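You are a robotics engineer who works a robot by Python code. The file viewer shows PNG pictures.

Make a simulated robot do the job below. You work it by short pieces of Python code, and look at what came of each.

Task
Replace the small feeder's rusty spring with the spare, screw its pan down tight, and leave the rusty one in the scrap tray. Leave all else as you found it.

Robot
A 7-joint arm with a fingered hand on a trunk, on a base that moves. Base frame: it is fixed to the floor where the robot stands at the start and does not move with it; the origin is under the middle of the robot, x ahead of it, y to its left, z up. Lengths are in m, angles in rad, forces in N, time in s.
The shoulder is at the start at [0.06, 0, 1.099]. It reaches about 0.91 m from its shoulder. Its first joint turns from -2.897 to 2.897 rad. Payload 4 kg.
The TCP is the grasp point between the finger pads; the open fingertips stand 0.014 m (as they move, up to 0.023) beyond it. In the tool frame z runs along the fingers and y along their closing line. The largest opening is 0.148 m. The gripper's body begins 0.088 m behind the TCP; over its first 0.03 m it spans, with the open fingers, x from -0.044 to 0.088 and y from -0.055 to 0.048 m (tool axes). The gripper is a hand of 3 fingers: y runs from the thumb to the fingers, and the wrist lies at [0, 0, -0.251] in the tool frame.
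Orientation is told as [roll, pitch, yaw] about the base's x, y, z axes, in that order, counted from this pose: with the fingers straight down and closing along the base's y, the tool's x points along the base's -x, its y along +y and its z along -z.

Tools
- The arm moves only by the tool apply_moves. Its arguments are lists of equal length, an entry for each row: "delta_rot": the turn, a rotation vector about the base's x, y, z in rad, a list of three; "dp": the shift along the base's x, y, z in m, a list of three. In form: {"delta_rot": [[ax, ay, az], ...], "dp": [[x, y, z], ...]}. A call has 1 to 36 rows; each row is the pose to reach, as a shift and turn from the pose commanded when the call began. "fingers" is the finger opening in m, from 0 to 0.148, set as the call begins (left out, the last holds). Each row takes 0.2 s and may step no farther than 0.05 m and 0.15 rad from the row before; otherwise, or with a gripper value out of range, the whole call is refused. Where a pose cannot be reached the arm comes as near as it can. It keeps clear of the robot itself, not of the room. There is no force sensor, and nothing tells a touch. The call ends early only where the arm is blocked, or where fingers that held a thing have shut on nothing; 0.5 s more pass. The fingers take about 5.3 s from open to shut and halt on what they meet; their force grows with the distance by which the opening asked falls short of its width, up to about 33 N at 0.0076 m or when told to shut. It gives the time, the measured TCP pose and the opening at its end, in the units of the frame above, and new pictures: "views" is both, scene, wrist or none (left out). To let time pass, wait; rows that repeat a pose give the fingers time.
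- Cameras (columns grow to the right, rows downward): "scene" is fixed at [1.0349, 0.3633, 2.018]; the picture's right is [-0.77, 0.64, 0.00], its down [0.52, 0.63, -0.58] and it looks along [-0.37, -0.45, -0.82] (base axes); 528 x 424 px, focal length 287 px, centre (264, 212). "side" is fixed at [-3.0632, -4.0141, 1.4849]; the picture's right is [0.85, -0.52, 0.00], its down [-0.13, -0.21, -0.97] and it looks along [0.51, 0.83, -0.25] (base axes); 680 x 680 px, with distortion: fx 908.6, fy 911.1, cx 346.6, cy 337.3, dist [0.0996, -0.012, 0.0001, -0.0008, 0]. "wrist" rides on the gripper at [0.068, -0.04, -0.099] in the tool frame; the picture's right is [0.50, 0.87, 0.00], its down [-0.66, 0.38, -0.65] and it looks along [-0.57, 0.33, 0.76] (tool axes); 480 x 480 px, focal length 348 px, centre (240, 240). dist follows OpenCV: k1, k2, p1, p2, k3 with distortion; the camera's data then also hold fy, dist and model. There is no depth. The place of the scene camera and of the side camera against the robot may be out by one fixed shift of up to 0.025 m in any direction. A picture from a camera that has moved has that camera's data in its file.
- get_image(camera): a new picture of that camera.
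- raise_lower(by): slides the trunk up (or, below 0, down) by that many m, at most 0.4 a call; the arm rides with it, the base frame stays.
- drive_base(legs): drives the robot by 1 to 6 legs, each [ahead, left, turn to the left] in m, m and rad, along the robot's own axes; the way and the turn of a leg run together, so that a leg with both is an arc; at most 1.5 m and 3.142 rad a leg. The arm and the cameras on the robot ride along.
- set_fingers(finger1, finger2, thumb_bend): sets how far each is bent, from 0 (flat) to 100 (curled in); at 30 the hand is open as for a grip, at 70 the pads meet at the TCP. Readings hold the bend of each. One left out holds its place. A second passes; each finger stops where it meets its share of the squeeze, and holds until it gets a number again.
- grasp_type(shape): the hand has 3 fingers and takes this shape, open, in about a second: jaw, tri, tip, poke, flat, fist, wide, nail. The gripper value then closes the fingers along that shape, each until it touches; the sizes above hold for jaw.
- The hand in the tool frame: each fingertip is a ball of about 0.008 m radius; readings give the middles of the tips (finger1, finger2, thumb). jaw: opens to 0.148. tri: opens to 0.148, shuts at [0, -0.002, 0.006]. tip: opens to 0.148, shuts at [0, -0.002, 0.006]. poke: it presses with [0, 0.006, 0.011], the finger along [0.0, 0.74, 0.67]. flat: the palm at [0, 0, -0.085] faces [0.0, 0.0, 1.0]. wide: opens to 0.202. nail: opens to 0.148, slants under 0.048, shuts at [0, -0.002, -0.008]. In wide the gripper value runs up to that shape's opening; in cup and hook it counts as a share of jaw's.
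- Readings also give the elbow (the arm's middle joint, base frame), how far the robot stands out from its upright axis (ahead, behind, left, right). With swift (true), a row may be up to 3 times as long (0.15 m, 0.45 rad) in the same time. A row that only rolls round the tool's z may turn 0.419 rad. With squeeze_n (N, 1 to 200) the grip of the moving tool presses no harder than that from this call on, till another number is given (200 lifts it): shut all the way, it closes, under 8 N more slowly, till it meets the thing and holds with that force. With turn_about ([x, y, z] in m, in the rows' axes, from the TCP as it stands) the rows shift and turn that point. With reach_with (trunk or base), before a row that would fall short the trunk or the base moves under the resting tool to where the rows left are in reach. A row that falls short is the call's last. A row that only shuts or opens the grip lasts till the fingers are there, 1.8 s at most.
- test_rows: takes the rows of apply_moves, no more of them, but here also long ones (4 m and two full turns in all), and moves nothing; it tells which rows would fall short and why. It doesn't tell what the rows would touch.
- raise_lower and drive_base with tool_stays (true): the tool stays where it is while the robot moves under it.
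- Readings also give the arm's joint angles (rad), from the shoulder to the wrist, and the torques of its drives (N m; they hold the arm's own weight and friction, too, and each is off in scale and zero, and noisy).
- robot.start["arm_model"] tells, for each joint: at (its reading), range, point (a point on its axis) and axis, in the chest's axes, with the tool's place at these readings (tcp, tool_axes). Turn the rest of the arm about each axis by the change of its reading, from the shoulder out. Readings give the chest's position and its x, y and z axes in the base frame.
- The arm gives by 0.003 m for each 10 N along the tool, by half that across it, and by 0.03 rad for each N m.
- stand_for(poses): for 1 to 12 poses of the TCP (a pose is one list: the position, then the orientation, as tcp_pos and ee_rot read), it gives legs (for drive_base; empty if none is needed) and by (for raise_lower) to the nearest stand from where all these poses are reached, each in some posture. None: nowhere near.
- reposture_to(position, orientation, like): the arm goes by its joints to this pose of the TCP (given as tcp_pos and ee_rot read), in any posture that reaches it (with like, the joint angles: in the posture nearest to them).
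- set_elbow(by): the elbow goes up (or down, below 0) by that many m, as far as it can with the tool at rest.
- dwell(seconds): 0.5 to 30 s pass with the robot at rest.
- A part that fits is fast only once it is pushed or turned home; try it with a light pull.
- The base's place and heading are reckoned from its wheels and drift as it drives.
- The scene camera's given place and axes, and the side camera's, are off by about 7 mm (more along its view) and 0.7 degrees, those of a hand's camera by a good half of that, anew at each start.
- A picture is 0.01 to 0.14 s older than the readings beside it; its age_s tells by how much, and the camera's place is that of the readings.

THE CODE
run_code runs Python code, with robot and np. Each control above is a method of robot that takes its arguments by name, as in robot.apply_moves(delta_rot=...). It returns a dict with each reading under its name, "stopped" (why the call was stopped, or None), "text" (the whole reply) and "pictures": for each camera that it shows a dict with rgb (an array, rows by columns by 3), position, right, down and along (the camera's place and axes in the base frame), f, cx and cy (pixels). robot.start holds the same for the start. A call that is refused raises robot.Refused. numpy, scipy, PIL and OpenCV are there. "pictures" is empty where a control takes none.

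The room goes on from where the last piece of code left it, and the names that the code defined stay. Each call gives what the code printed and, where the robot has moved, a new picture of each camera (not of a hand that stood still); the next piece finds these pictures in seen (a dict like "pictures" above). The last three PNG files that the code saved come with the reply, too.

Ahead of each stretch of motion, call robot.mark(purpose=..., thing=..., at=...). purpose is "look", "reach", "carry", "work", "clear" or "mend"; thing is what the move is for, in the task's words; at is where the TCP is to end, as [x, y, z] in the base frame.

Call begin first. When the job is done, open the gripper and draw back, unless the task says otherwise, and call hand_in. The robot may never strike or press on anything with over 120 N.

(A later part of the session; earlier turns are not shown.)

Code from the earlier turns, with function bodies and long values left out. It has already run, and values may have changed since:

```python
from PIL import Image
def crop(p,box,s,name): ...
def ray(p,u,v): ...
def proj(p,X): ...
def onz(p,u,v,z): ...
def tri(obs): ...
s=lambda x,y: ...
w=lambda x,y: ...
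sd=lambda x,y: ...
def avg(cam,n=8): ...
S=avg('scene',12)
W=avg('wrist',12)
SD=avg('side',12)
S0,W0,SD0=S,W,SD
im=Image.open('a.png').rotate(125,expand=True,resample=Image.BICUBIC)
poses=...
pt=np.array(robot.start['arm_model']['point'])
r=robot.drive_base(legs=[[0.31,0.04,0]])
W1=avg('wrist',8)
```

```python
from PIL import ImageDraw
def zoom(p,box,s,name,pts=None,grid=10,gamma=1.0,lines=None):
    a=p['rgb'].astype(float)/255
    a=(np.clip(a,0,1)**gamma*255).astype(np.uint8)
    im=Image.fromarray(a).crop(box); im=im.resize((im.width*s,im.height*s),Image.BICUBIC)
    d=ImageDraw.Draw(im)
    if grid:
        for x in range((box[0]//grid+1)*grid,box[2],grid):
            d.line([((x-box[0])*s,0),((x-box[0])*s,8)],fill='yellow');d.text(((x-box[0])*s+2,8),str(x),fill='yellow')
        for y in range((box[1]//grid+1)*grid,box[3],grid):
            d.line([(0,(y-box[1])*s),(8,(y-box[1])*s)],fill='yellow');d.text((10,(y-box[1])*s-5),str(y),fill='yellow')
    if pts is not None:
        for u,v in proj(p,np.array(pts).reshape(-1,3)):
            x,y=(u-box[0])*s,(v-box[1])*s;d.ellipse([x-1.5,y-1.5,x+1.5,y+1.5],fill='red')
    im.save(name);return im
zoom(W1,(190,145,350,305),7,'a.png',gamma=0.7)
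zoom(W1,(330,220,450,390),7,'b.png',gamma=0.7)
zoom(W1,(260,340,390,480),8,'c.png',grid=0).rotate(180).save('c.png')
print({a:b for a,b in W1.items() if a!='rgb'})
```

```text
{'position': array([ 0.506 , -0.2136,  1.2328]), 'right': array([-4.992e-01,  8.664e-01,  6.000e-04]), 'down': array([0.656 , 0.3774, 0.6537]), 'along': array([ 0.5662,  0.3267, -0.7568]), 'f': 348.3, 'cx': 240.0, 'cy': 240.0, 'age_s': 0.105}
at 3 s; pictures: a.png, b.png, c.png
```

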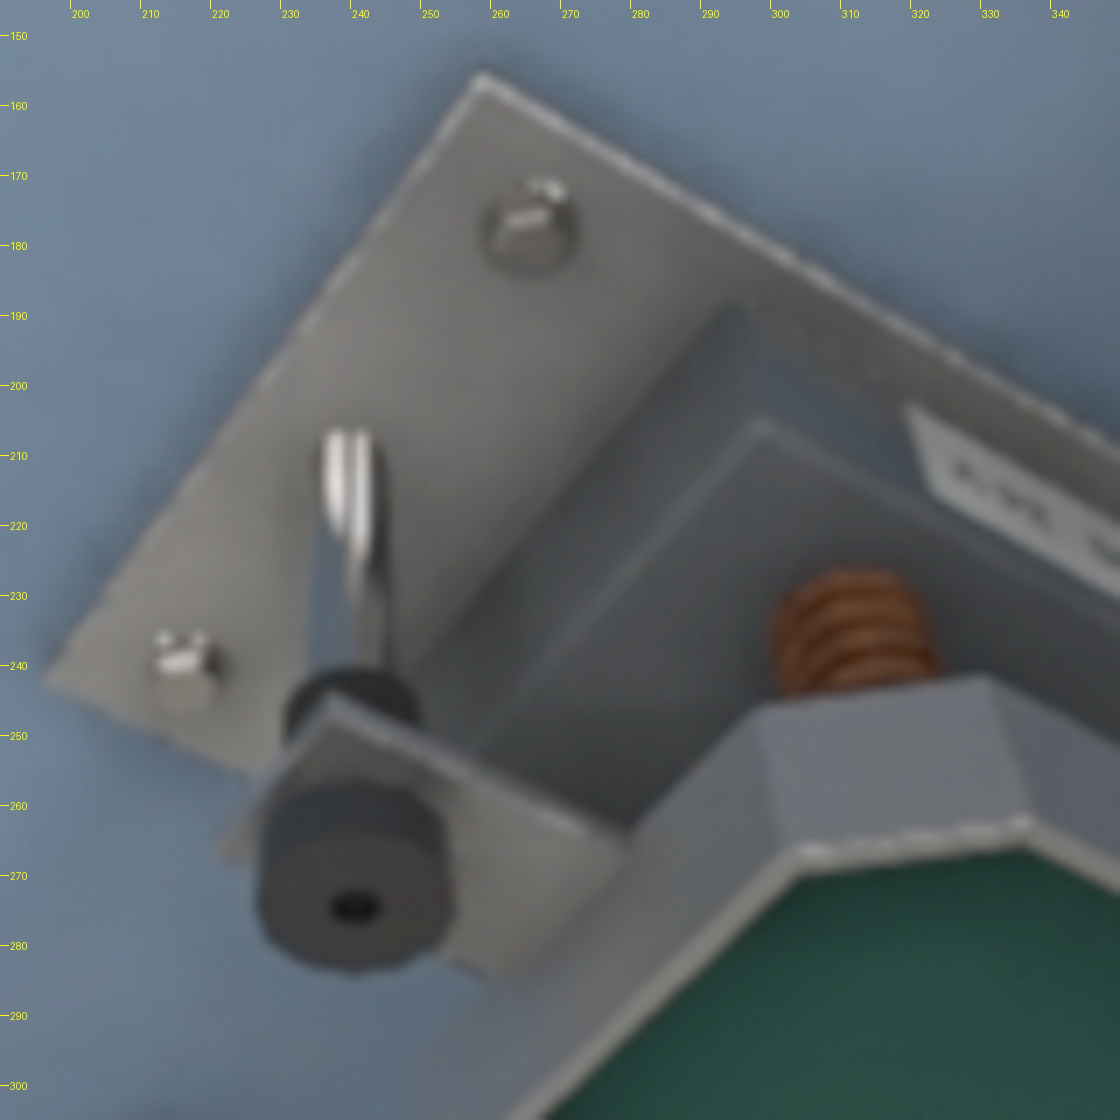

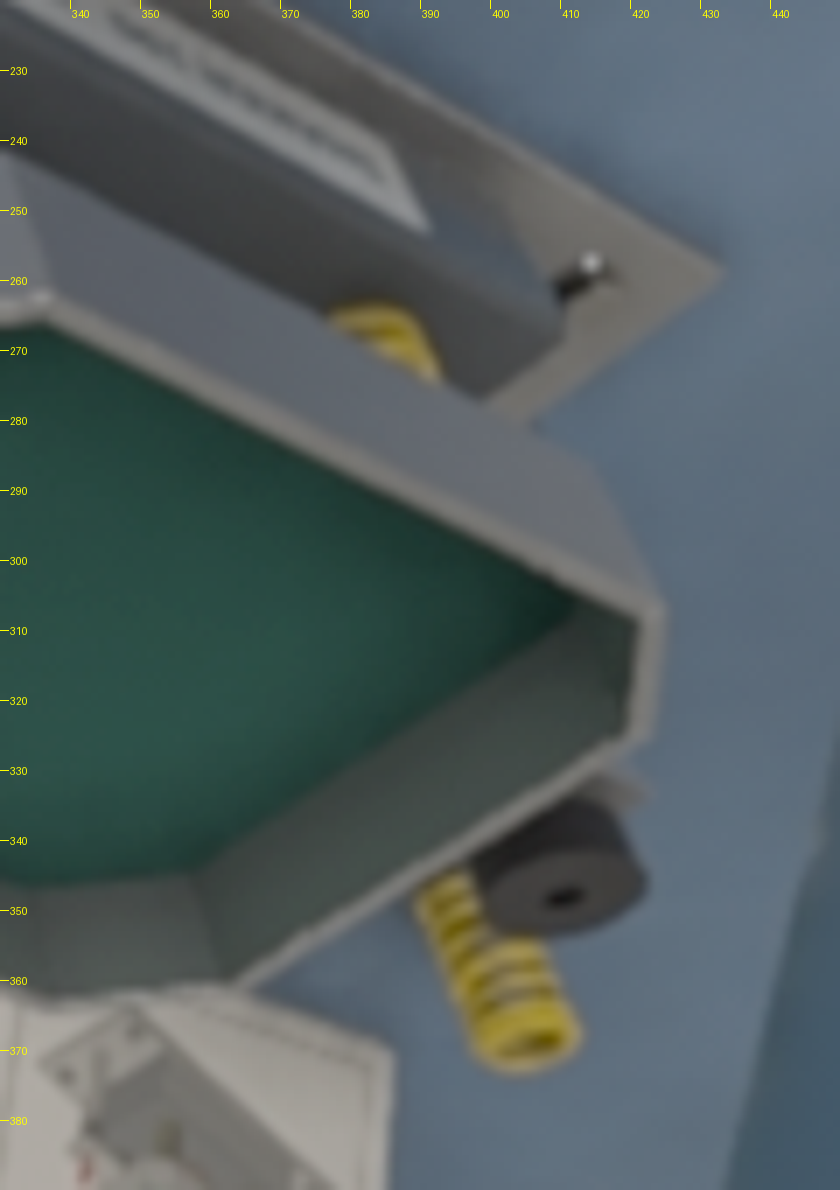

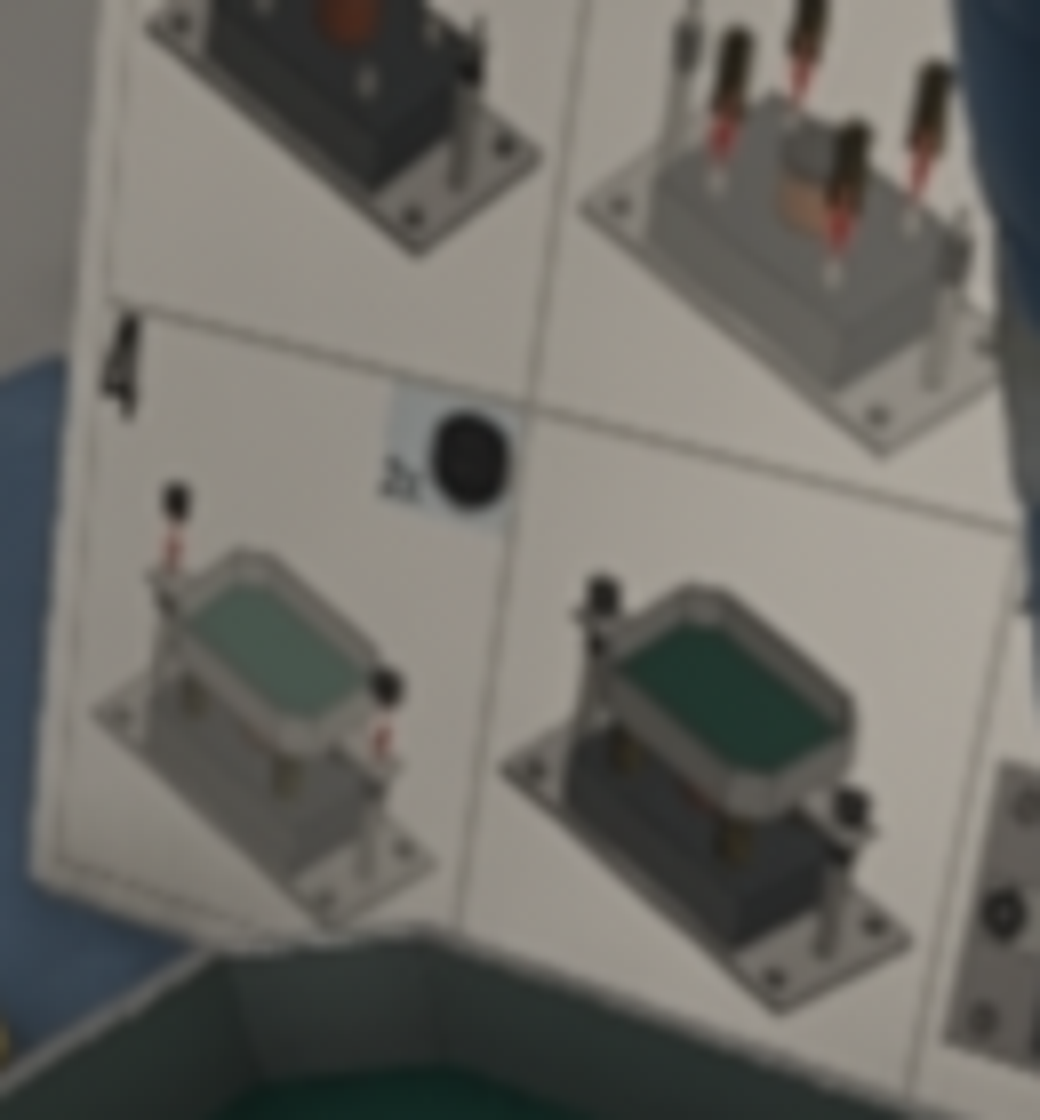

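```python
a=lambda x,y:(W1,190+x/7,145+y/7)
b=lambda x,y:(W1,330+x/7,220+y/7)
s10=lambda x,y:(S0,220+x/10,240+y/10)
print('knobR',tri([a(355,907),s10(296,156)]),tri([a(355,907),w(178,437)]))
print('knobL',tri([b(564,897),s10(739,711)]))
print('nearR',tri([a(482,76),s10(425,133)]),tri([a(482,76),w(250,78)]))
print('farR',tri([a(42,680),s10(125,330)]))
print('nearL',tri([b(728,272),s10(912,714)]))
print('rim1',tri([a(805,846),s10(462,150)]))
print('rim2',tri([a(1030,818),s10(550,160)]))
print('rim3',tri([b(668,605),s10(778,432)]))
print('rim4',tri([b(650,738),s10(772,525)]))
print('rim5',tri([b(240,992),s10(560,688)]))
print('spare',tri([b(527,1043),s(789,903)]))
from scipy.spatial.transform import Rotation as Rot
R0=np.array([[-1,0,0],[0,1,0],[0,0,-1.]])
def Rof(rpy): return Rot.from_euler('xyz',rpy).as_matrix()@R0
print(r.keys())
rr=robot.get_image(camera='wrist');print(rr.keys())
print(r['tcp_pos'],r['ee_rot'],r['joint angles'])
Rt=Rof(r['ee_rot']);print(Rt.T@(W1['position']-r['tcp_pos']),Rt.T@W1['right'],Rt.T@W1['down'],Rt.T@W1['along'])
Rt=Rof(robot.start['ee_rot']);print(Rt.T@(W0['position']-robot.start['tcp_pos']),Rt.T@W0['right'],Rt.T@W0['down'],Rt.T@W0['along'])
```

```text
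knobR (array([ 0.7428, -0.0774,  0.9738]), [array([-1. ,  0.2]), array([0.3, 0.1])]) (array([ 0.7339, -0.0808,  0.9827]), [array([0.4, 0.3]), array([-0.3, -0.2])])
knobL (array([0.7554, 0.1964, 0.9708]), [array([-0.9,  0.1]), array([ 0.3, -0.1])])
nearR (array([ 0.6606, -0.0985,  0.8607]), [array([ 0.3, -0.1]), array([-0.1, -0. ])]) (array([ 0.6596, -0.099 ,  0.8636]), [array([0.5, 0.2]), array([-0.3, -0.2])])
farR (array([ 0.8189, -0.1063,  0.8619]), [array([-0.9,  0.2]), array([0.3, 0.1])])
nearL (array([0.6745, 0.2217, 0.8553]), [array([ 0.9, -0.2]), array([-0.3,  0.1])])
rim1 (array([ 0.6918, -0.0327,  0.9828]), [array([-2.1,  0.5]), array([0.5, 0. ])])
rim2 (array([ 0.6692, -0.0078,  0.9838]), [array([-0.4,  0.1]), array([ 0.1, -0. ])])
rim3 (array([0.6764, 0.1309, 0.9797]), [array([ 0., -0.]), array([-0., -0.])])
rim4 (array([0.7029, 0.1559, 0.9806]), [array([-0.3,  0. ]), array([ 0.1, -0. ])])
rim5 (array([0.8015, 0.1516, 0.9809]), [array([-1.1,  0.1]), array([ 0.4, -0. ])])
spare (array([0.8834, 0.3624, 0.8945]), [array([-0.9,  0.1]), array([ 0.4, -0.1])])
dict_keys(['stopped', 'text', 't', 'tcp_pos', 'ee_rot', 'opening', 'shape', 'bend', 'fingertips', 'joint angles', 'joint torques', 'elbow', 'trunk travel left (down, up)', 'robot x, y, heading', 'stands out', 'chest position', 'chest axes', 'pictures'])
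dict_keys(['stopped', 'text', 'taken', 'pictures'])
[0.5744, -0.1751, 1.1336] [0.0, 0.0, -0.002] [-0.335, -0.337, -0.902, 2.023, -0.271, 1.342, -2.046]
[ 0.06832286 -0.03863672 -0.0992    ] [ 5.00931800e-01  8.65399868e-01 -6.00000000e-04] [-0.65524389  0.37871124 -0.6537    ] [-0.56554547  0.32783175  0.7568    ]
[ 0.06986037 -0.03966988 -0.0995    ] [5.00865750e-01 8.65499567e-01 4.00000000e-04] [-0.65402167  0.37865421 -0.6549    ] [-0.56697252  0.32776714  0.7558    ]
at 3 s; pictures: none, as the robot has not moved
```

```python
from scipy.interpolate import PchipInterpolator
C=dict(p=np.array([0.5748,-0.1745,1.1338]),yaw=-0.001,tilt=np.zeros(3))
def Rc(yaw,tilt): return Rot.from_rotvec(tilt)*Rot.from_rotvec([0,0,yaw])
LOG=[]
def plan(wps,step=0.03,rstep=0.145,nmin=1,ease=True):
    # wps: list of (pos,yaw[,tilt]); None keeps the value
    K=[np.r_[C['p'],C['yaw'],C['tilt']]]
    for wp in wps:
        k=K[-1].copy()
        if wp[0] is not None:k[:3]=wp[0]
        if len(wp)>1 and wp[1] is not None:k[3]=wp[1]
        if len(wp)>2 and wp[2] is not None:k[4:]=wp[2]
        K.append(k)
    K=np.array(K)
    cost=lambda D:np.maximum(np.maximum(np.linalg.norm(D[:,:3],axis=1)/step,np.linalg.norm(D[:,3:],axis=1)/rstep),1e-9)
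    t=np.r_[0,np.cumsum(cost(np.diff(K,axis=0)))]
    f=PchipInterpolator(t,K,axis=0);tt=np.linspace(0,t[-1],600);Q=f(tt)
    L=np.r_[0,np.cumsum(cost(np.diff(Q,axis=0)))]
    n=max(nmin,int(np.ceil(L[-1]-1e-6)))
    return f(np.interp(np.arange(1,n+1)/n*L[-1],L,tt))
def torows(Q):
    Ri=Rc(C['yaw'],C['tilt']).inv()
    dr=[]
    for q in Q:
        if np.allclose(q[4:],C['tilt']): dr.append((Rot.from_rotvec(C['tilt']).apply([0,0,1.])*(q[3]-C['yaw'])).tolist())
        else: dr.append((Rc(q[3],q[4:])*Ri).as_rotvec().tolist())
    return dict(dp=(Q[:,:3]-C['p']).tolist(),delta_rot=dr)
def show(r):
    print('t',r['t'],'stop',r['stopped'],'| tcp',r['tcp_pos'],'err mm',((np.array(r['tcp_pos'])-C['p'])*1e3).round(1),'rot',r['ee_rot'],'rerr',(Rot.from_euler('xyz',r['ee_rot'])*Rc(C['yaw'],C['tilt']).inv()).as_rotvec().round(3),'open',r['opening'])
    print('   q',r['joint angles'],'tau',r['joint torques'],'chest',r['chest position'])
    print('   tips',r['fingertips'],r['bend'])
def run(Q,quiet=False,**kw):
    global last
    for i in range(0,len(Q),36):
        q=Q[i:i+36]
        r=robot.apply_moves(**torows(q),**kw)
        C['p']=q[-1,:3].copy();C['yaw']=float(q[-1,3]);C['tilt']=q[-1,4:].copy()
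        last=r;LOG.append((dict(C),{k:v for k,v in r.items() if k!='pictures'}))
        if not quiet:show(r)
        if r['stopped']: print(r['text']);break
    return r
def go(wps,step=0.03,rstep=0.145,nmin=1,**kw): return run(plan(wps,step,rstep,nmin),**kw)
def test(wps,step=0.05,rstep=0.2): print(robot.test_rows(**torows(plan(wps,step,rstep)))['text'])
SN={}
def snap(name,n=6):
    p=avg('wrist',n);p['C']=dict(C);p['r']={k:v for k,v in last.items() if k!='pictures'};SN[name]=p;return p
last=r;W1['C']=dict(C);W1['r']={k:v for k,v in r.items() if k!='pictures'};SN['w1']=W1
test([([0.68,-0.115,1.09],-1.6),([0.73,-0.085,1.05],-3.2),([0.742,-0.078,1.01],-4.7),([0.742,-0.078,0.98],-5.6)])
robot.mark(purpose="reach",thing="small feeder's right thumb nut",at=[0.742,-0.078,0.975])
go([([0.68,-0.11,1.09],-1.5)],fingers=0.046)
p=snap('w2')
```

```text
every row is in reach
fingertips at the last pose, as now bent (base frame): [[0.661, -0.092, 0.974], [0.771, -0.002, 0.974], [0.794, -0.142, 0.974]]
t 5.3 stop None | tcp [0.6795, -0.1129, 1.09] err mm [-0.5 -2.9  0. ] rot [-0.002, 0.005, -1.504] rerr [ 0.005  0.002 -0.004] open 0.0445
   q [-0.22, -0.009, -0.665, 1.984, -0.003, 1.166, -0.511] tau [0.18, -6.44, -0.68, -5.6, 0.01, -0.15, 0.0] chest [0.3087, 0.0387, 1.0984]
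   tips [[0.026, 0.015, 0.0061], [-0.0258, 0.0146, 0.0055], [0.0002, -0.0305, 0.0064]] [58.0, 58.0, 58.0]
at 5 s; pictures: scene, wrist, side
```

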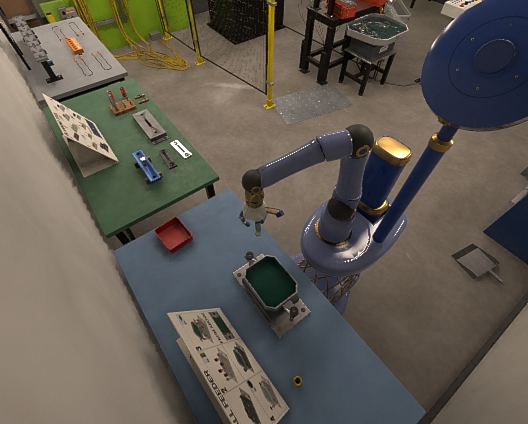

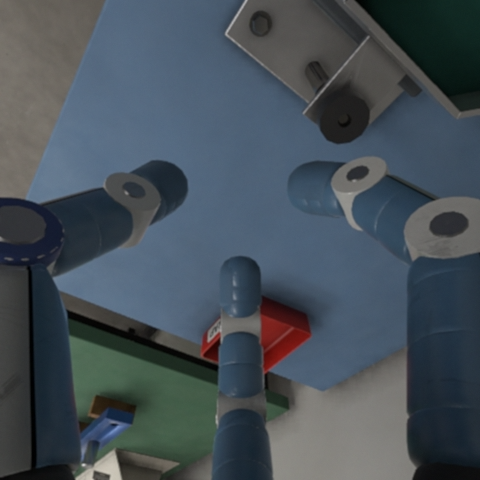

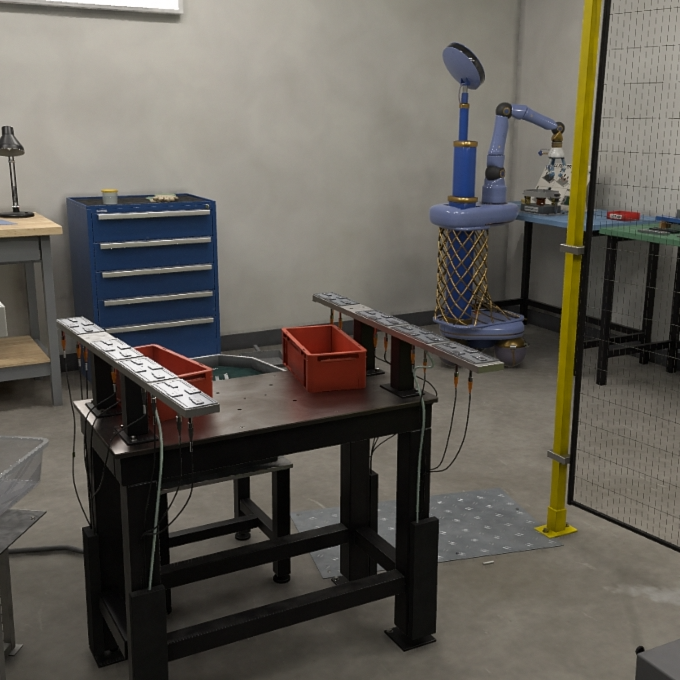

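```python
cam_t=np.array([0.0685,-0.0396,-0.099])
al=np.array([-0.5668,0.3273,0.7560]);al/=np.linalg.norm(al);ri=np.array([0.5,0.8660254,0]);ri-=al*(ri@al);ri/=np.linalg.norm(ri);dn=np.cross(al,ri)
cam_R=np.stack([ri,dn,al],1);print(cam_R)
T=dict(position=cam_t,right=ri,down=dn,along=al,f=348.3,cx=240.,cy=240.,rgb=p['rgb'])
zoom(T,(0,120,480,360),3,'a.png',pts=last['fingertips'],grid=20,gamma=0.7)
zoom(p,(215,0,440,160),6,'b.png',gamma=0.7)
def onx(u,v,x):
    o,d=ray(T,u,v);return (o+d*(x-o[0])/d[0]).round(4)
print(onx(358,173,0.009),onx(449,224,0.01),onx(316,187,0),onx(345,222,0),onx(400,252,0),onx(420,198,0))
go([([0.727,-0.086,1.05],-3.1)])
p=snap('w3')
```

```text
[[ 5.00028409e-01 -6.54740240e-01 -5.66821673e-01]
 [ 8.66009001e-01  3.78014455e-01  3.27312515e-01]
 [-3.78886430e-05 -6.54538226e-01  7.56028907e-01]]
[0.009  0.0805 0.0943] [0.01   0.1654 0.0953] [0.     0.0482 0.0647] [0.     0.0623 0.0425] [0.     0.101  0.0407] [0.     0.1781 0.1503]
t 8.2 stop None | tcp [0.7263, -0.0855, 1.0507] err mm [-0.7  0.5  0.7] rot [0.002, 0.001, -3.102] rerr [-0.002 -0.001 -0.002] open 0.0452
   q [-0.286, 0.162, -0.681, 1.953, 0.115, 1.065, 1.087] tau [0.16, -7.98, -1.12, -5.68, 0.01, -0.01, 0.03] chest [0.3083, 0.0388, 1.0984]
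   tips [[0.0268, 0.0155, 0.0065], [-0.0258, 0.0146, 0.0055], [0.0001, -0.0308, 0.0059]] [58.0, 58.0, 58.0]
at 8 s; pictures: scene, wrist, side, a.png, b.png
```

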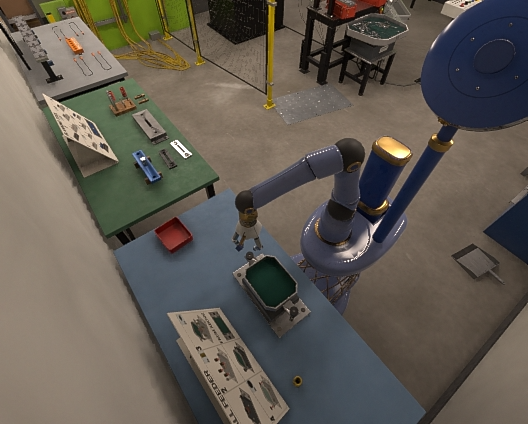

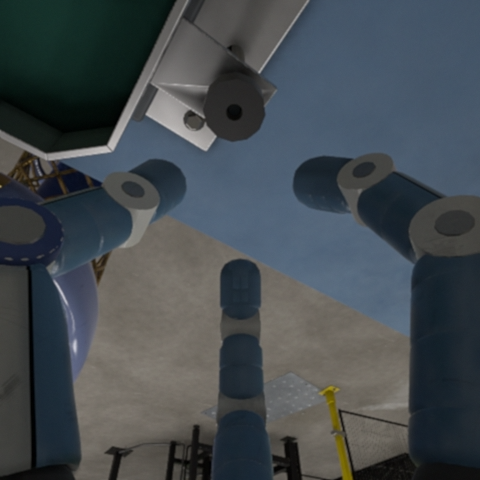

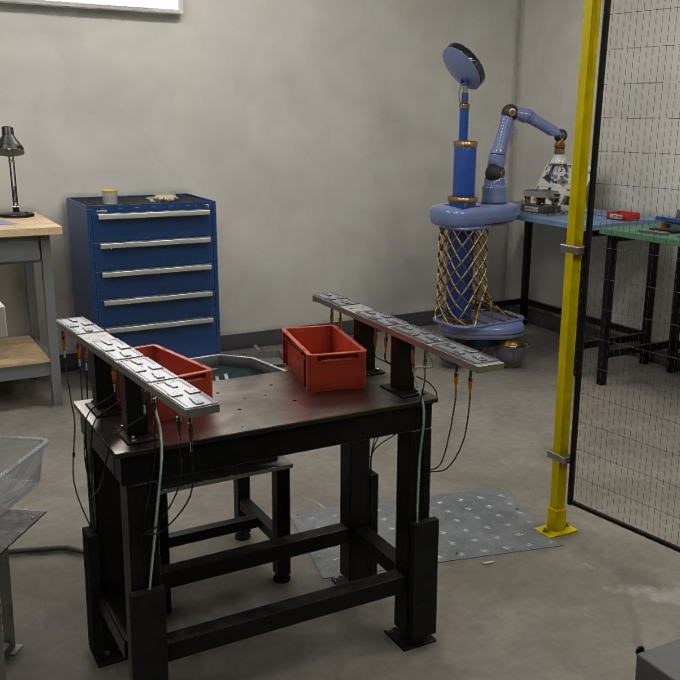

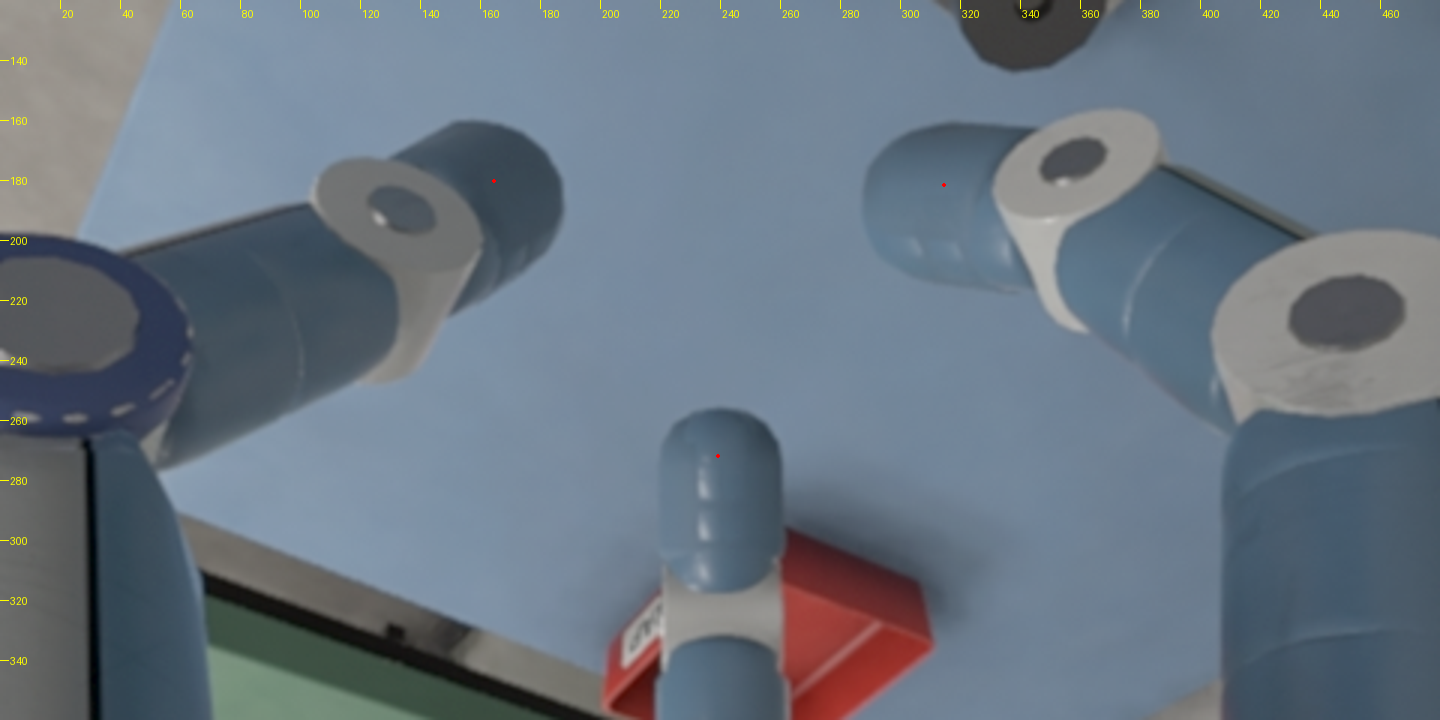

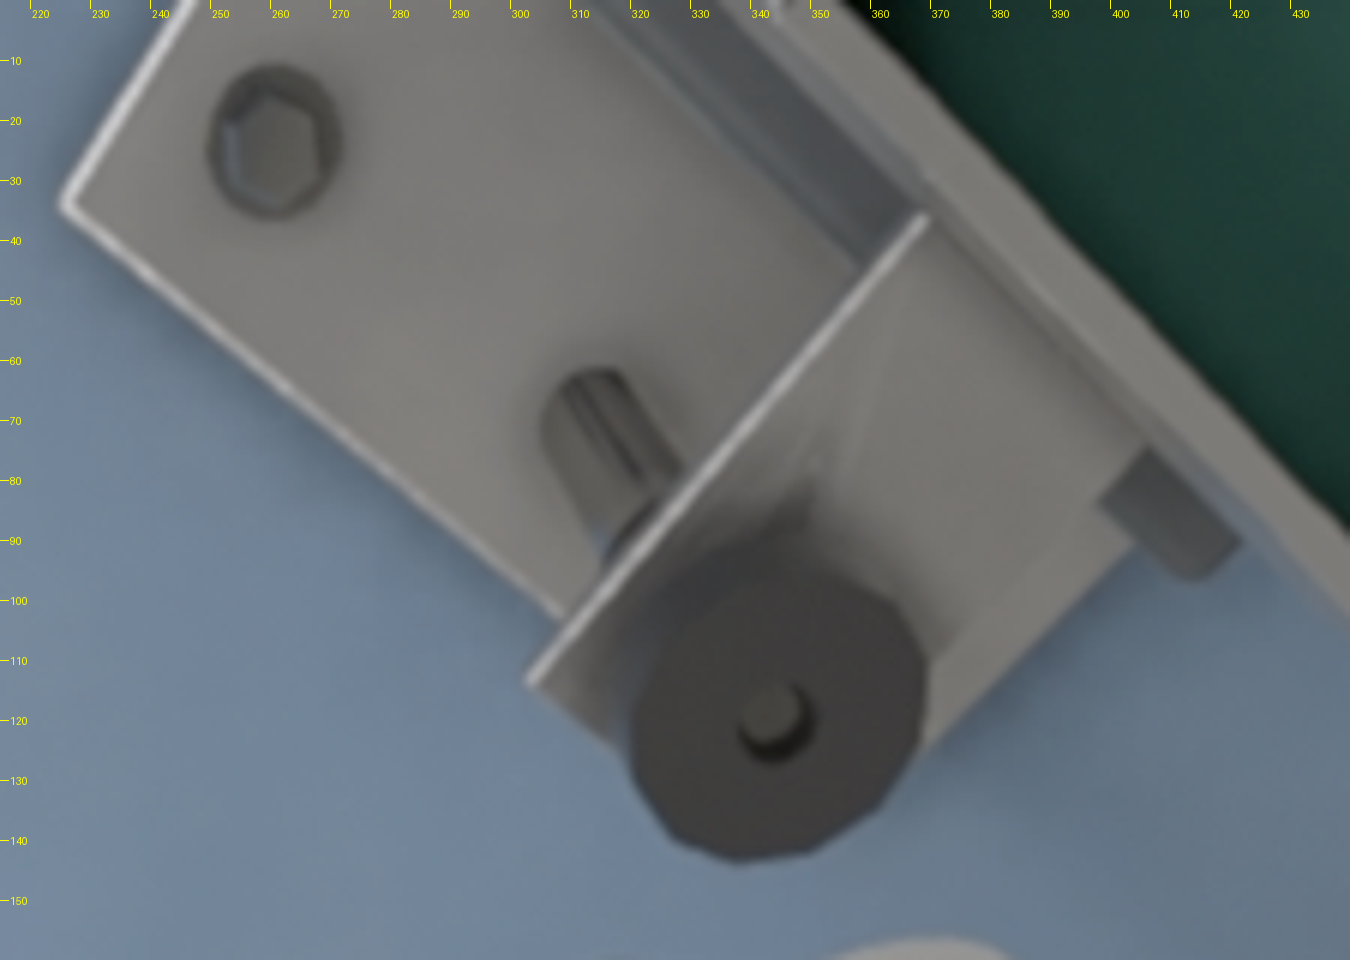

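```python
print(onx(134,189.5,0.009),onx(22,225,0.01),onx(162,185,0))
zoom(SN['w3'],(90,0,320,170),6,'b.png',gamma=0.7)
print(tri([(SN['w2'],215+776/6,722/6),(SN['w3'],234,112),a(355,907)]))
```

```text
[ 0.009  -0.0387 -0.0179] [ 0.01   -0.0555 -0.0451] [ 0.     -0.0308  0.0033]
(array([ 0.7363, -0.078 ,  0.9779]), [array([ 2.5, -0.1]), array([3.9, 2. ]), array([ 1.5, -0.8])])
at 8 s; pictures: b.png
```

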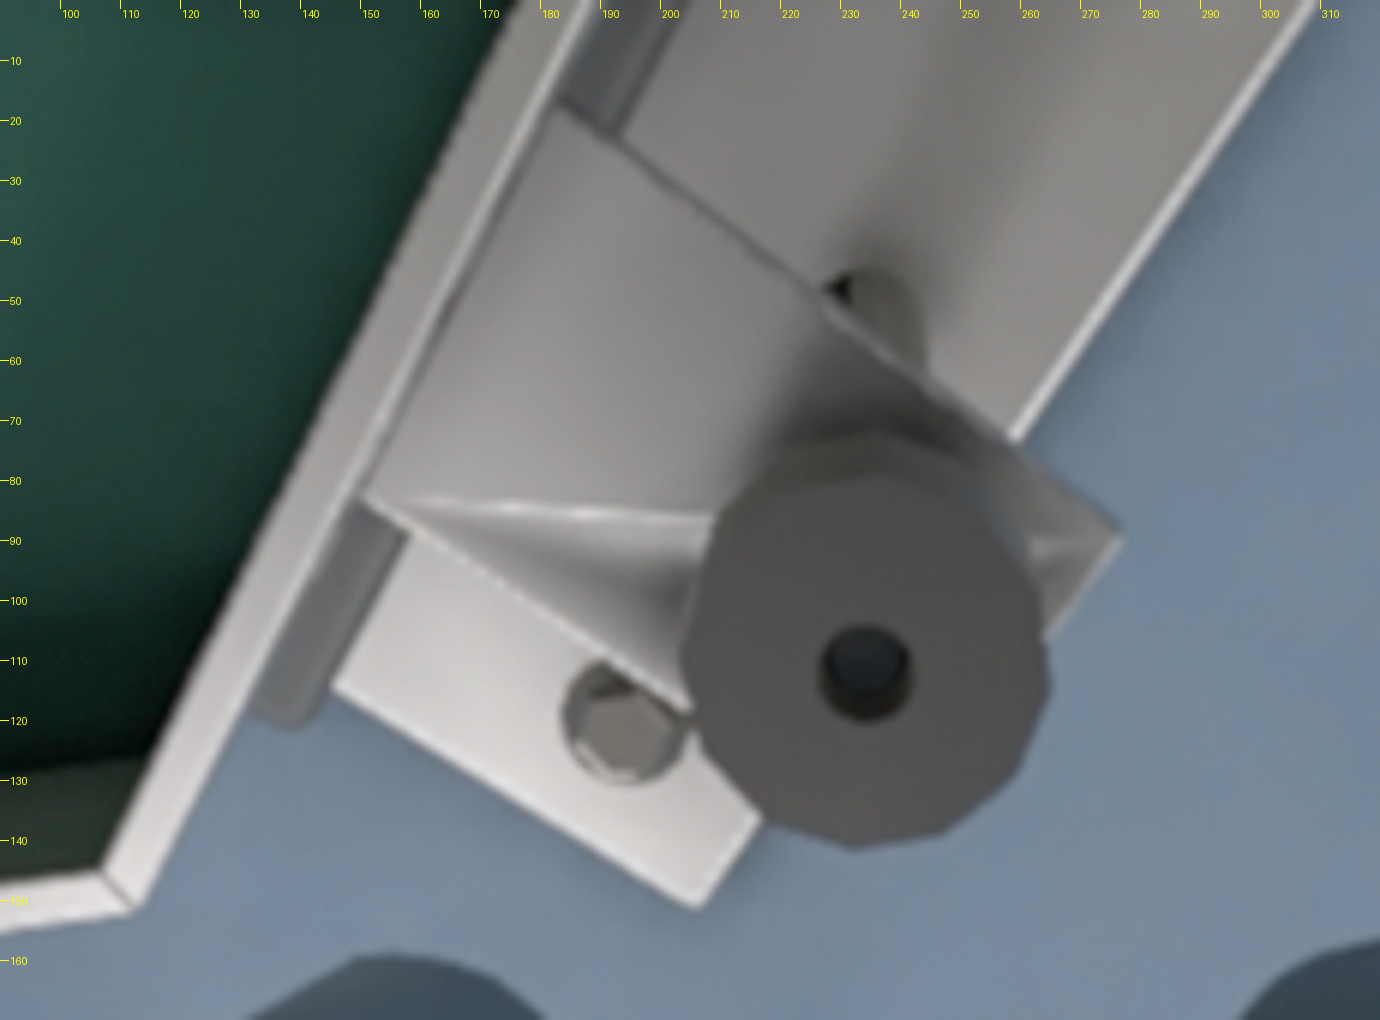

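```python
go([([0.7365,-0.078,1.005],-4.8)],fingers=0.039)
p=snap('w4')
zoom(p,(100,20,400,260),4,'b.png',gamma=0.7)
```

```text
t 11.1 stop None | tcp [0.7368, -0.0796, 1.0042] err mm [ 0.3 -1.6 -0.8] rot [-0.001, 0.0, 1.482] rerr [-0.    -0.001 -0.001] open 0.0384
   q [-0.518, 0.332, -0.962, 2.005, 0.33, 0.969, 2.62] tau [0.44, -8.45, -2.52, -4.9, -0.04, -0.14, 0.0] chest [0.3085, 0.0388, 1.0987]
   tips [[0.0224, 0.0134, 0.0064], [-0.0232, 0.0137, 0.0059], [-0.0002, -0.0275, 0.0059]] [60.0, 60.0, 59.0]
at 11 s; pictures: scene, wrist, side, b.png
```

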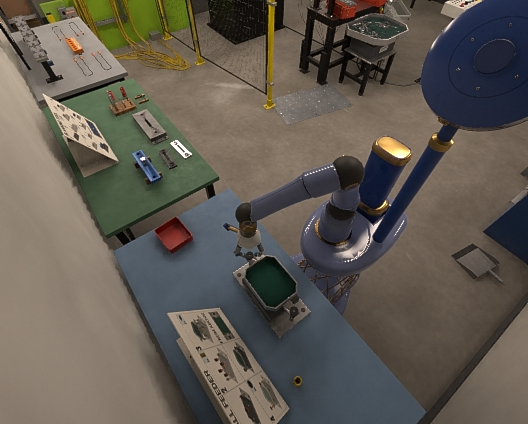

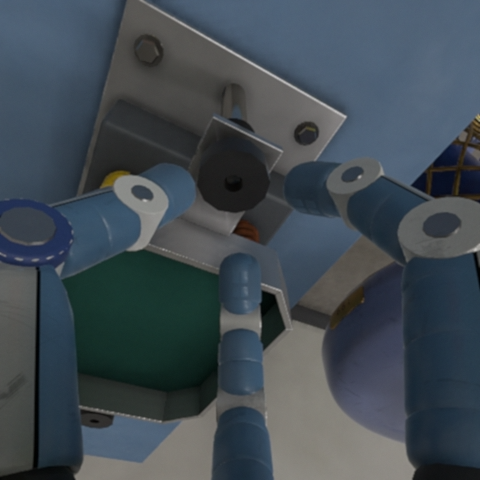

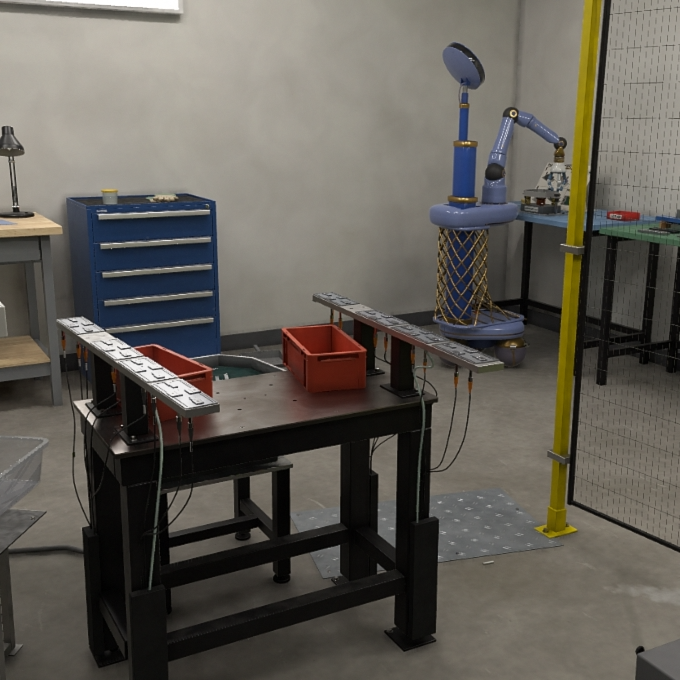

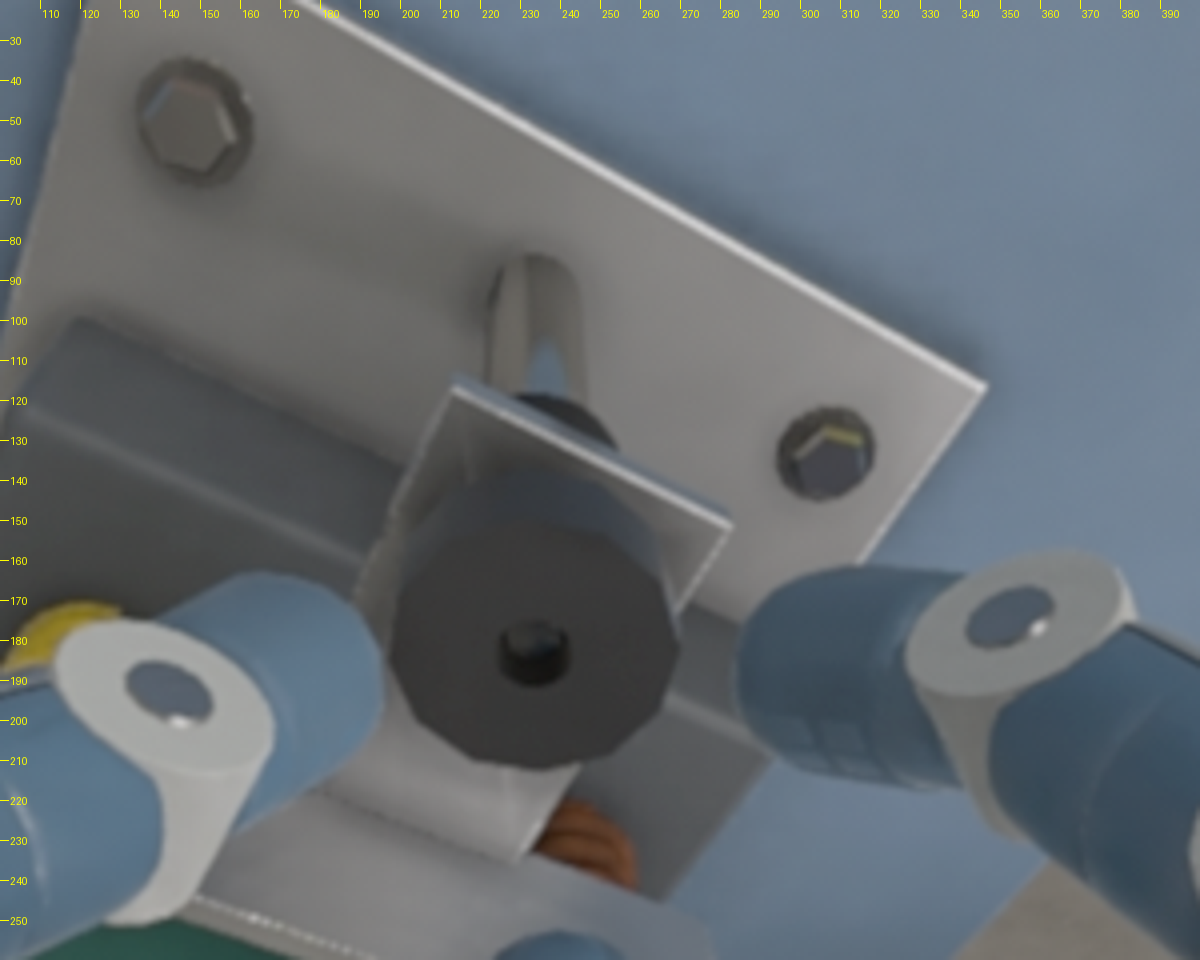

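```python
from scipy.optimize import least_squares
zoom(SN['w4'],(60,290,310,440),5,'a.png',gamma=0.7)
A1=lambda x,y:('w1',190+x/7,145+y/7)
B1=lambda x,y:('w1',330+x/7,220+y/7)
A2=lambda x,y:('w2',215+x/6,y/6)
A3=lambda x,y:('w3',90+x/6,y/6)
A4=lambda x,y:('w4',100+x/4,20+y/4)
OBS=dict(nutR=[A1(355,907),A2(776,722),A3(866,673),A4(534,653)],
 pNR=[A1(482,76),A3(697,909),A4(988,387)],pFR=[A1(42,680),A2(58,205)],
 bNR=[A1(530,240),A3(626,733),A4(830,463)],bFR=[A1(183,685),A2(276,152),A4(187,130)],
 eF=[A1(212,857),A2(524,683),A3(1126,538),A4(455,388)],eN=[A1(330,712),A4(733,526)],
 rim1=[A1(803,846),A3(140,912)])
def campose(sn,cal,dx=np.zeros(6)):
    c=sn['C'];Rt=(Rot.from_rotvec(dx[3:])*Rc(c['yaw'],c['tilt'])).as_matrix()@R0
    Rw=Rt@Rot.from_rotvec(cal[3:6]).as_matrix()@cam_R
    return dict(position=c['p']+dx[:3]+Rt@(cam_t+cal[:3]),right=Rw[:,0],down=Rw[:,1],along=Rw[:,2],f=348.3,cx=240.,cy=240.,rgb=sn['rgb'])
def toolcam(cal,rgb=None):
    Rw=Rot.from_rotvec(cal[3:6]).as_matrix()@cam_R
    return dict(position=cam_t+cal[:3],right=Rw[:,0],down=Rw[:,1],along=Rw[:,2],f=348.3,cx=240.,cy=240.,rgb=rgb)
def BA(verbose=True):
    global CAL,PT,DX
    names=list(OBS);vs=sorted({o[0] for n in names for o in OBS[n]})
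    X0=np.array([tri([(campose(SN[v],np.zeros(6)),u,w_) for v,u,w_ in OBS[n]])[0] for n in names])
    def res(x):
        cal=x[:6];D=x[6:6+6*len(vs)].reshape(-1,6);X=x[6+6*len(vs):].reshape(-1,3)
        cams={v:campose(SN[v],cal,D[i]) for i,v in enumerate(vs)}
        out=[(proj(cams[v],X[i])-[u,w_])/0.4 for i,n in enumerate(names) for v,u,w_ in OBS[n]]
        return np.r_[np.concatenate(out),cal[:3]/0.003,cal[3:]/0.006,(D[:,:3]/0.0005).ravel(),(D[:,3:]/0.002).ravel()]
    sol=least_squares(res,np.r_[np.zeros(6+6*len(vs)),X0.ravel()],x_scale=1e-3,loss='soft_l1',f_scale=2)
    x=sol.x;sdv=np.sqrt(np.diag(np.linalg.inv(sol.jac.T@sol.jac)))
    CAL=x[:6];DX=dict(zip(vs,x[6:6+6*len(vs)].reshape(-1,6)));PT=dict(zip(names,x[6+6*len(vs):].reshape(-1,3)))
    print('cal',(CAL*1e3).round(2),'sd',(sdv[:6]*1e3).round(2),'cost',sol.cost)
    if verbose:
        for v in vs:print(v,(DX[v]*1e3).round(2))
    k=0
    for i,n in enumerate(names):
        m=len(OBS[n]);print(n,PT[n].round(4),(sdv[6+6*len(vs)+3*i:][:3]*1e3).round(1),'maxres',(np.abs(sol.fun[k:k+2*m]).max()*0.4).round(2));k+=2*m
BA()
cam=lambda v:campose(SN[v],CAL,DX.get(v,np.zeros(6)))
zt=PT['nutR'][2]
for o in [A3(853,852),A3(945,834),A3(1018,775),A3(1052,688),A3(680,660),A4(540,771),A4(612,757),A4(681,650),A4(465,761),A4(411,716),A4(389,652)]:
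    d=onz(cam(o[0]),o[1],o[2],zt)-PT['nutR'];print(np.hypot(*d[:2]).round(4),(np.degrees(np.arctan2(d[1],d[0]))%30).round(1))
```

```text
cal [ -0.35  -1.21   1.59 -12.77  16.3    7.21] sd [0.99 1.02 3.15 3.23 2.88 4.9 ] cost 1352.4903640368311
w1 [-0.12 -0.28 -0.09 -1.37  2.3   0.67]
w2 [ 2.7000e-01  9.0000e-02 -5.7000e-01  4.6000e-01 -2.0067e+02  2.9000e-01]
w3 [-0.05  0.02  0.77  1.55  3.25 -0.99]
w4 [-0.09  0.16 -0.03 -1.39 -0.01 -0.6 ]
nutR [ 0.7388 -0.0777  0.9728] [0.6 0.6 3.6] maxres 34.11
pNR [ 0.6571 -0.0968  0.8552] [0.7 0.5 4.2] maxres 0.36
pFR [ 0.6721 -0.0759  0.9829] [0.9 0.6 4.2] maxres 81.2
bNR [ 0.6777 -0.0746  0.8602] [0.6 0.5 4.2] maxres 0.45
bFR [ 0.8079 -0.0551  0.7716] [1.5 1.2 6.7] maxres 48.64
eF [ 0.755  -0.0942  0.9539] [0.6 0.5 3.7] maxres 0.46
eN [ 0.7194 -0.0918  0.9525] [0.5 0.5 3.7] maxres 0.3
rim1 [ 0.6894 -0.0326  0.9791] [0.7 0.8 3.6] maxres 1.82
0.0161 24.5
0.0155 24.9
0.0152 26.0
0.015 26.7
0.0163 27.7
0.0154 26.9
0.0162 27.7
0.0159 26.0
0.0159 24.8
0.0156 23.9
0.0154 22.6
at 11 s; pictures: a.png
```

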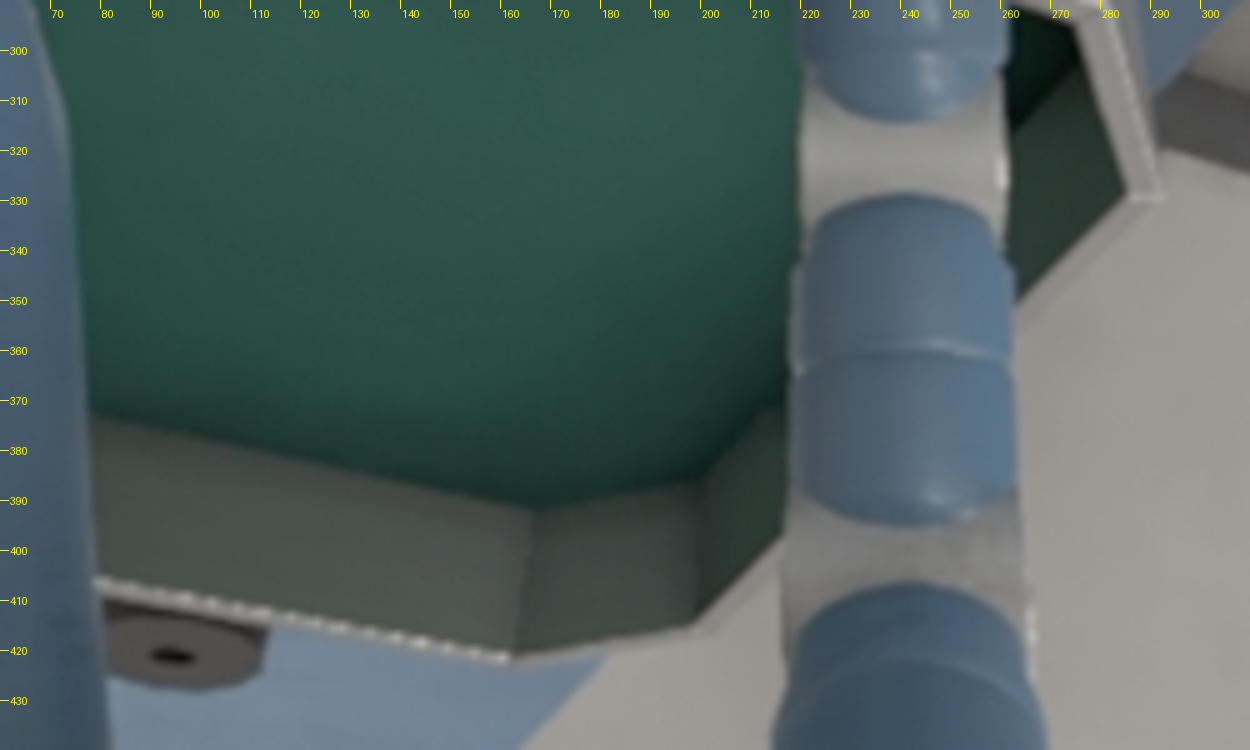

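```python
B4=lambda x,y:('w4',60+x/5,290+y/5)
OBS=dict(nutR=[A1(355,907),A2(776,722),A3(866,673),A4(534,653)],
 pNR=[A1(482,76),A2(58,205),A3(697,909),A4(988,387)],
 bNR=[A1(530,240),A2(279,153),A3(626,733),A4(830,463)],bFR=[A1(183,685),A4(187,130)],
 eF=[A1(212,857),A3(1126,538),A4(455,388)],eN=[A1(330,712),A2(524,683),A4(733,526)],
 rim1=[A1(800,843),A3(140,912)],rim2=[A1(1030,818),B4(1167,198)],rim3=[B1(668,605),B4(698,636)],rim4=[B1(650,738),B4(514,667)],nutL=[B1(564,897),B4(173,656)])
BA()
zt=PT['nutR'][2]
for o in [A3(853,852),A3(945,834),A3(1018,775),A3(1052,688),A3(680,660),A4(540,771),A4(612,757),A4(681,650),A4(465,761),A4(411,716),A4(389,652)]:
    d=onz(cam(o[0]),o[1],o[2],zt)-PT['nutR'];print(np.hypot(*d[:2]).round(4),(np.degrees(np.arctan2(d[1],d[0]))%30).round(1))
def sphere_outline(T,c,rad=0.008):
    c=np.array(c);d=c-T['position'];d/=np.linalg.norm(d);e1=np.cross(d,[0,0,1]);e1/=np.linalg.norm(e1);e2=np.cross(d,e1)
    return [c+rad*(np.cos(t)*e1+np.sin(t)*e2) for t in np.linspace(0,2*np.pi,30)]
def ring(c,rad,n=24,ph=0): return [np.array(c)+rad*np.array([np.cos(t+ph),np.sin(t+ph),0]) for t in np.arange(n)*2*np.pi/n]
T=toolcam(CAL,SN['w3']['rgb'])
zoom(T,(110,140,370,330),5,'a.png',pts=sum([sphere_outline(T,c) for c in SN['w3']['r']['fingertips']],[]),gamma=0.7)
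zoom(cam('w4'),(170,100,300,240),8,'b.png',pts=ring(PT['nutR'],0.0155,12,np.radians(26))+ring(PT['nutR']-[0,0,0.016],0.0155,12,np.radians(26)),gamma=0.55)
```

```text
cal [-0.05 -1.14  0.05 -4.68 14.43  1.09] sd [0.76 0.76 3.   2.22 2.22 4.06] cost 18.340182041035668
w1 [ 0.19  0.04 -0.01  1.37  0.07  0.01]
w2 [-0.42 -0.03  0.02  0.21  1.98  0.02]
w3 [ 0.35 -0.16  0.24 -2.07 -1.08  0.61]
w4 [-0.13  0.16 -0.25  0.27 -0.94 -0.74]
nutR [ 0.7387 -0.0769  0.9715] [0.4 0.4 3.2] maxres 0.3
pNR [ 0.6582 -0.097   0.8546] [0.5 0.4 3.5] maxres 0.39
bNR [ 0.6789 -0.0745  0.8601] [0.5 0.4 3.5] maxres 0.51
bFR [ 0.8    -0.0792  0.8596] [0.8 0.8 3.9] maxres 0.59
eF [ 0.7558 -0.0937  0.9539] [0.5 0.4 3.3] maxres 0.21
eN [ 0.7202 -0.0921  0.9534] [0.4 0.4 3.3] maxres 0.08
rim1 [ 0.6894 -0.0325  0.9793] [0.6 0.6 3.2] maxres 1.37
rim2 [ 0.6678 -0.0058  0.9809] [0.6 0.7 3.2] maxres 0.35
rim3 [0.6751 0.1324 0.979 ] [1.1 1.4 3.3] maxres 0.66
rim4 [0.6996 0.1551 0.9799] [1.2 1.6 3.3] maxres 0.67
nutL [0.7511 0.1951 0.9712] [1.4 2.  3.3] maxres 0.04
0.0162 27.5
0.0161 27.7
0.016 27.8
0.0159 27.2
0.0158 28.3
0.0158 26.6
0.0165 27.3
0.016 26.0
0.0165 25.1
0.0162 24.8
0.0159 24.0
at 11 s; pictures: a.png, b.png
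```

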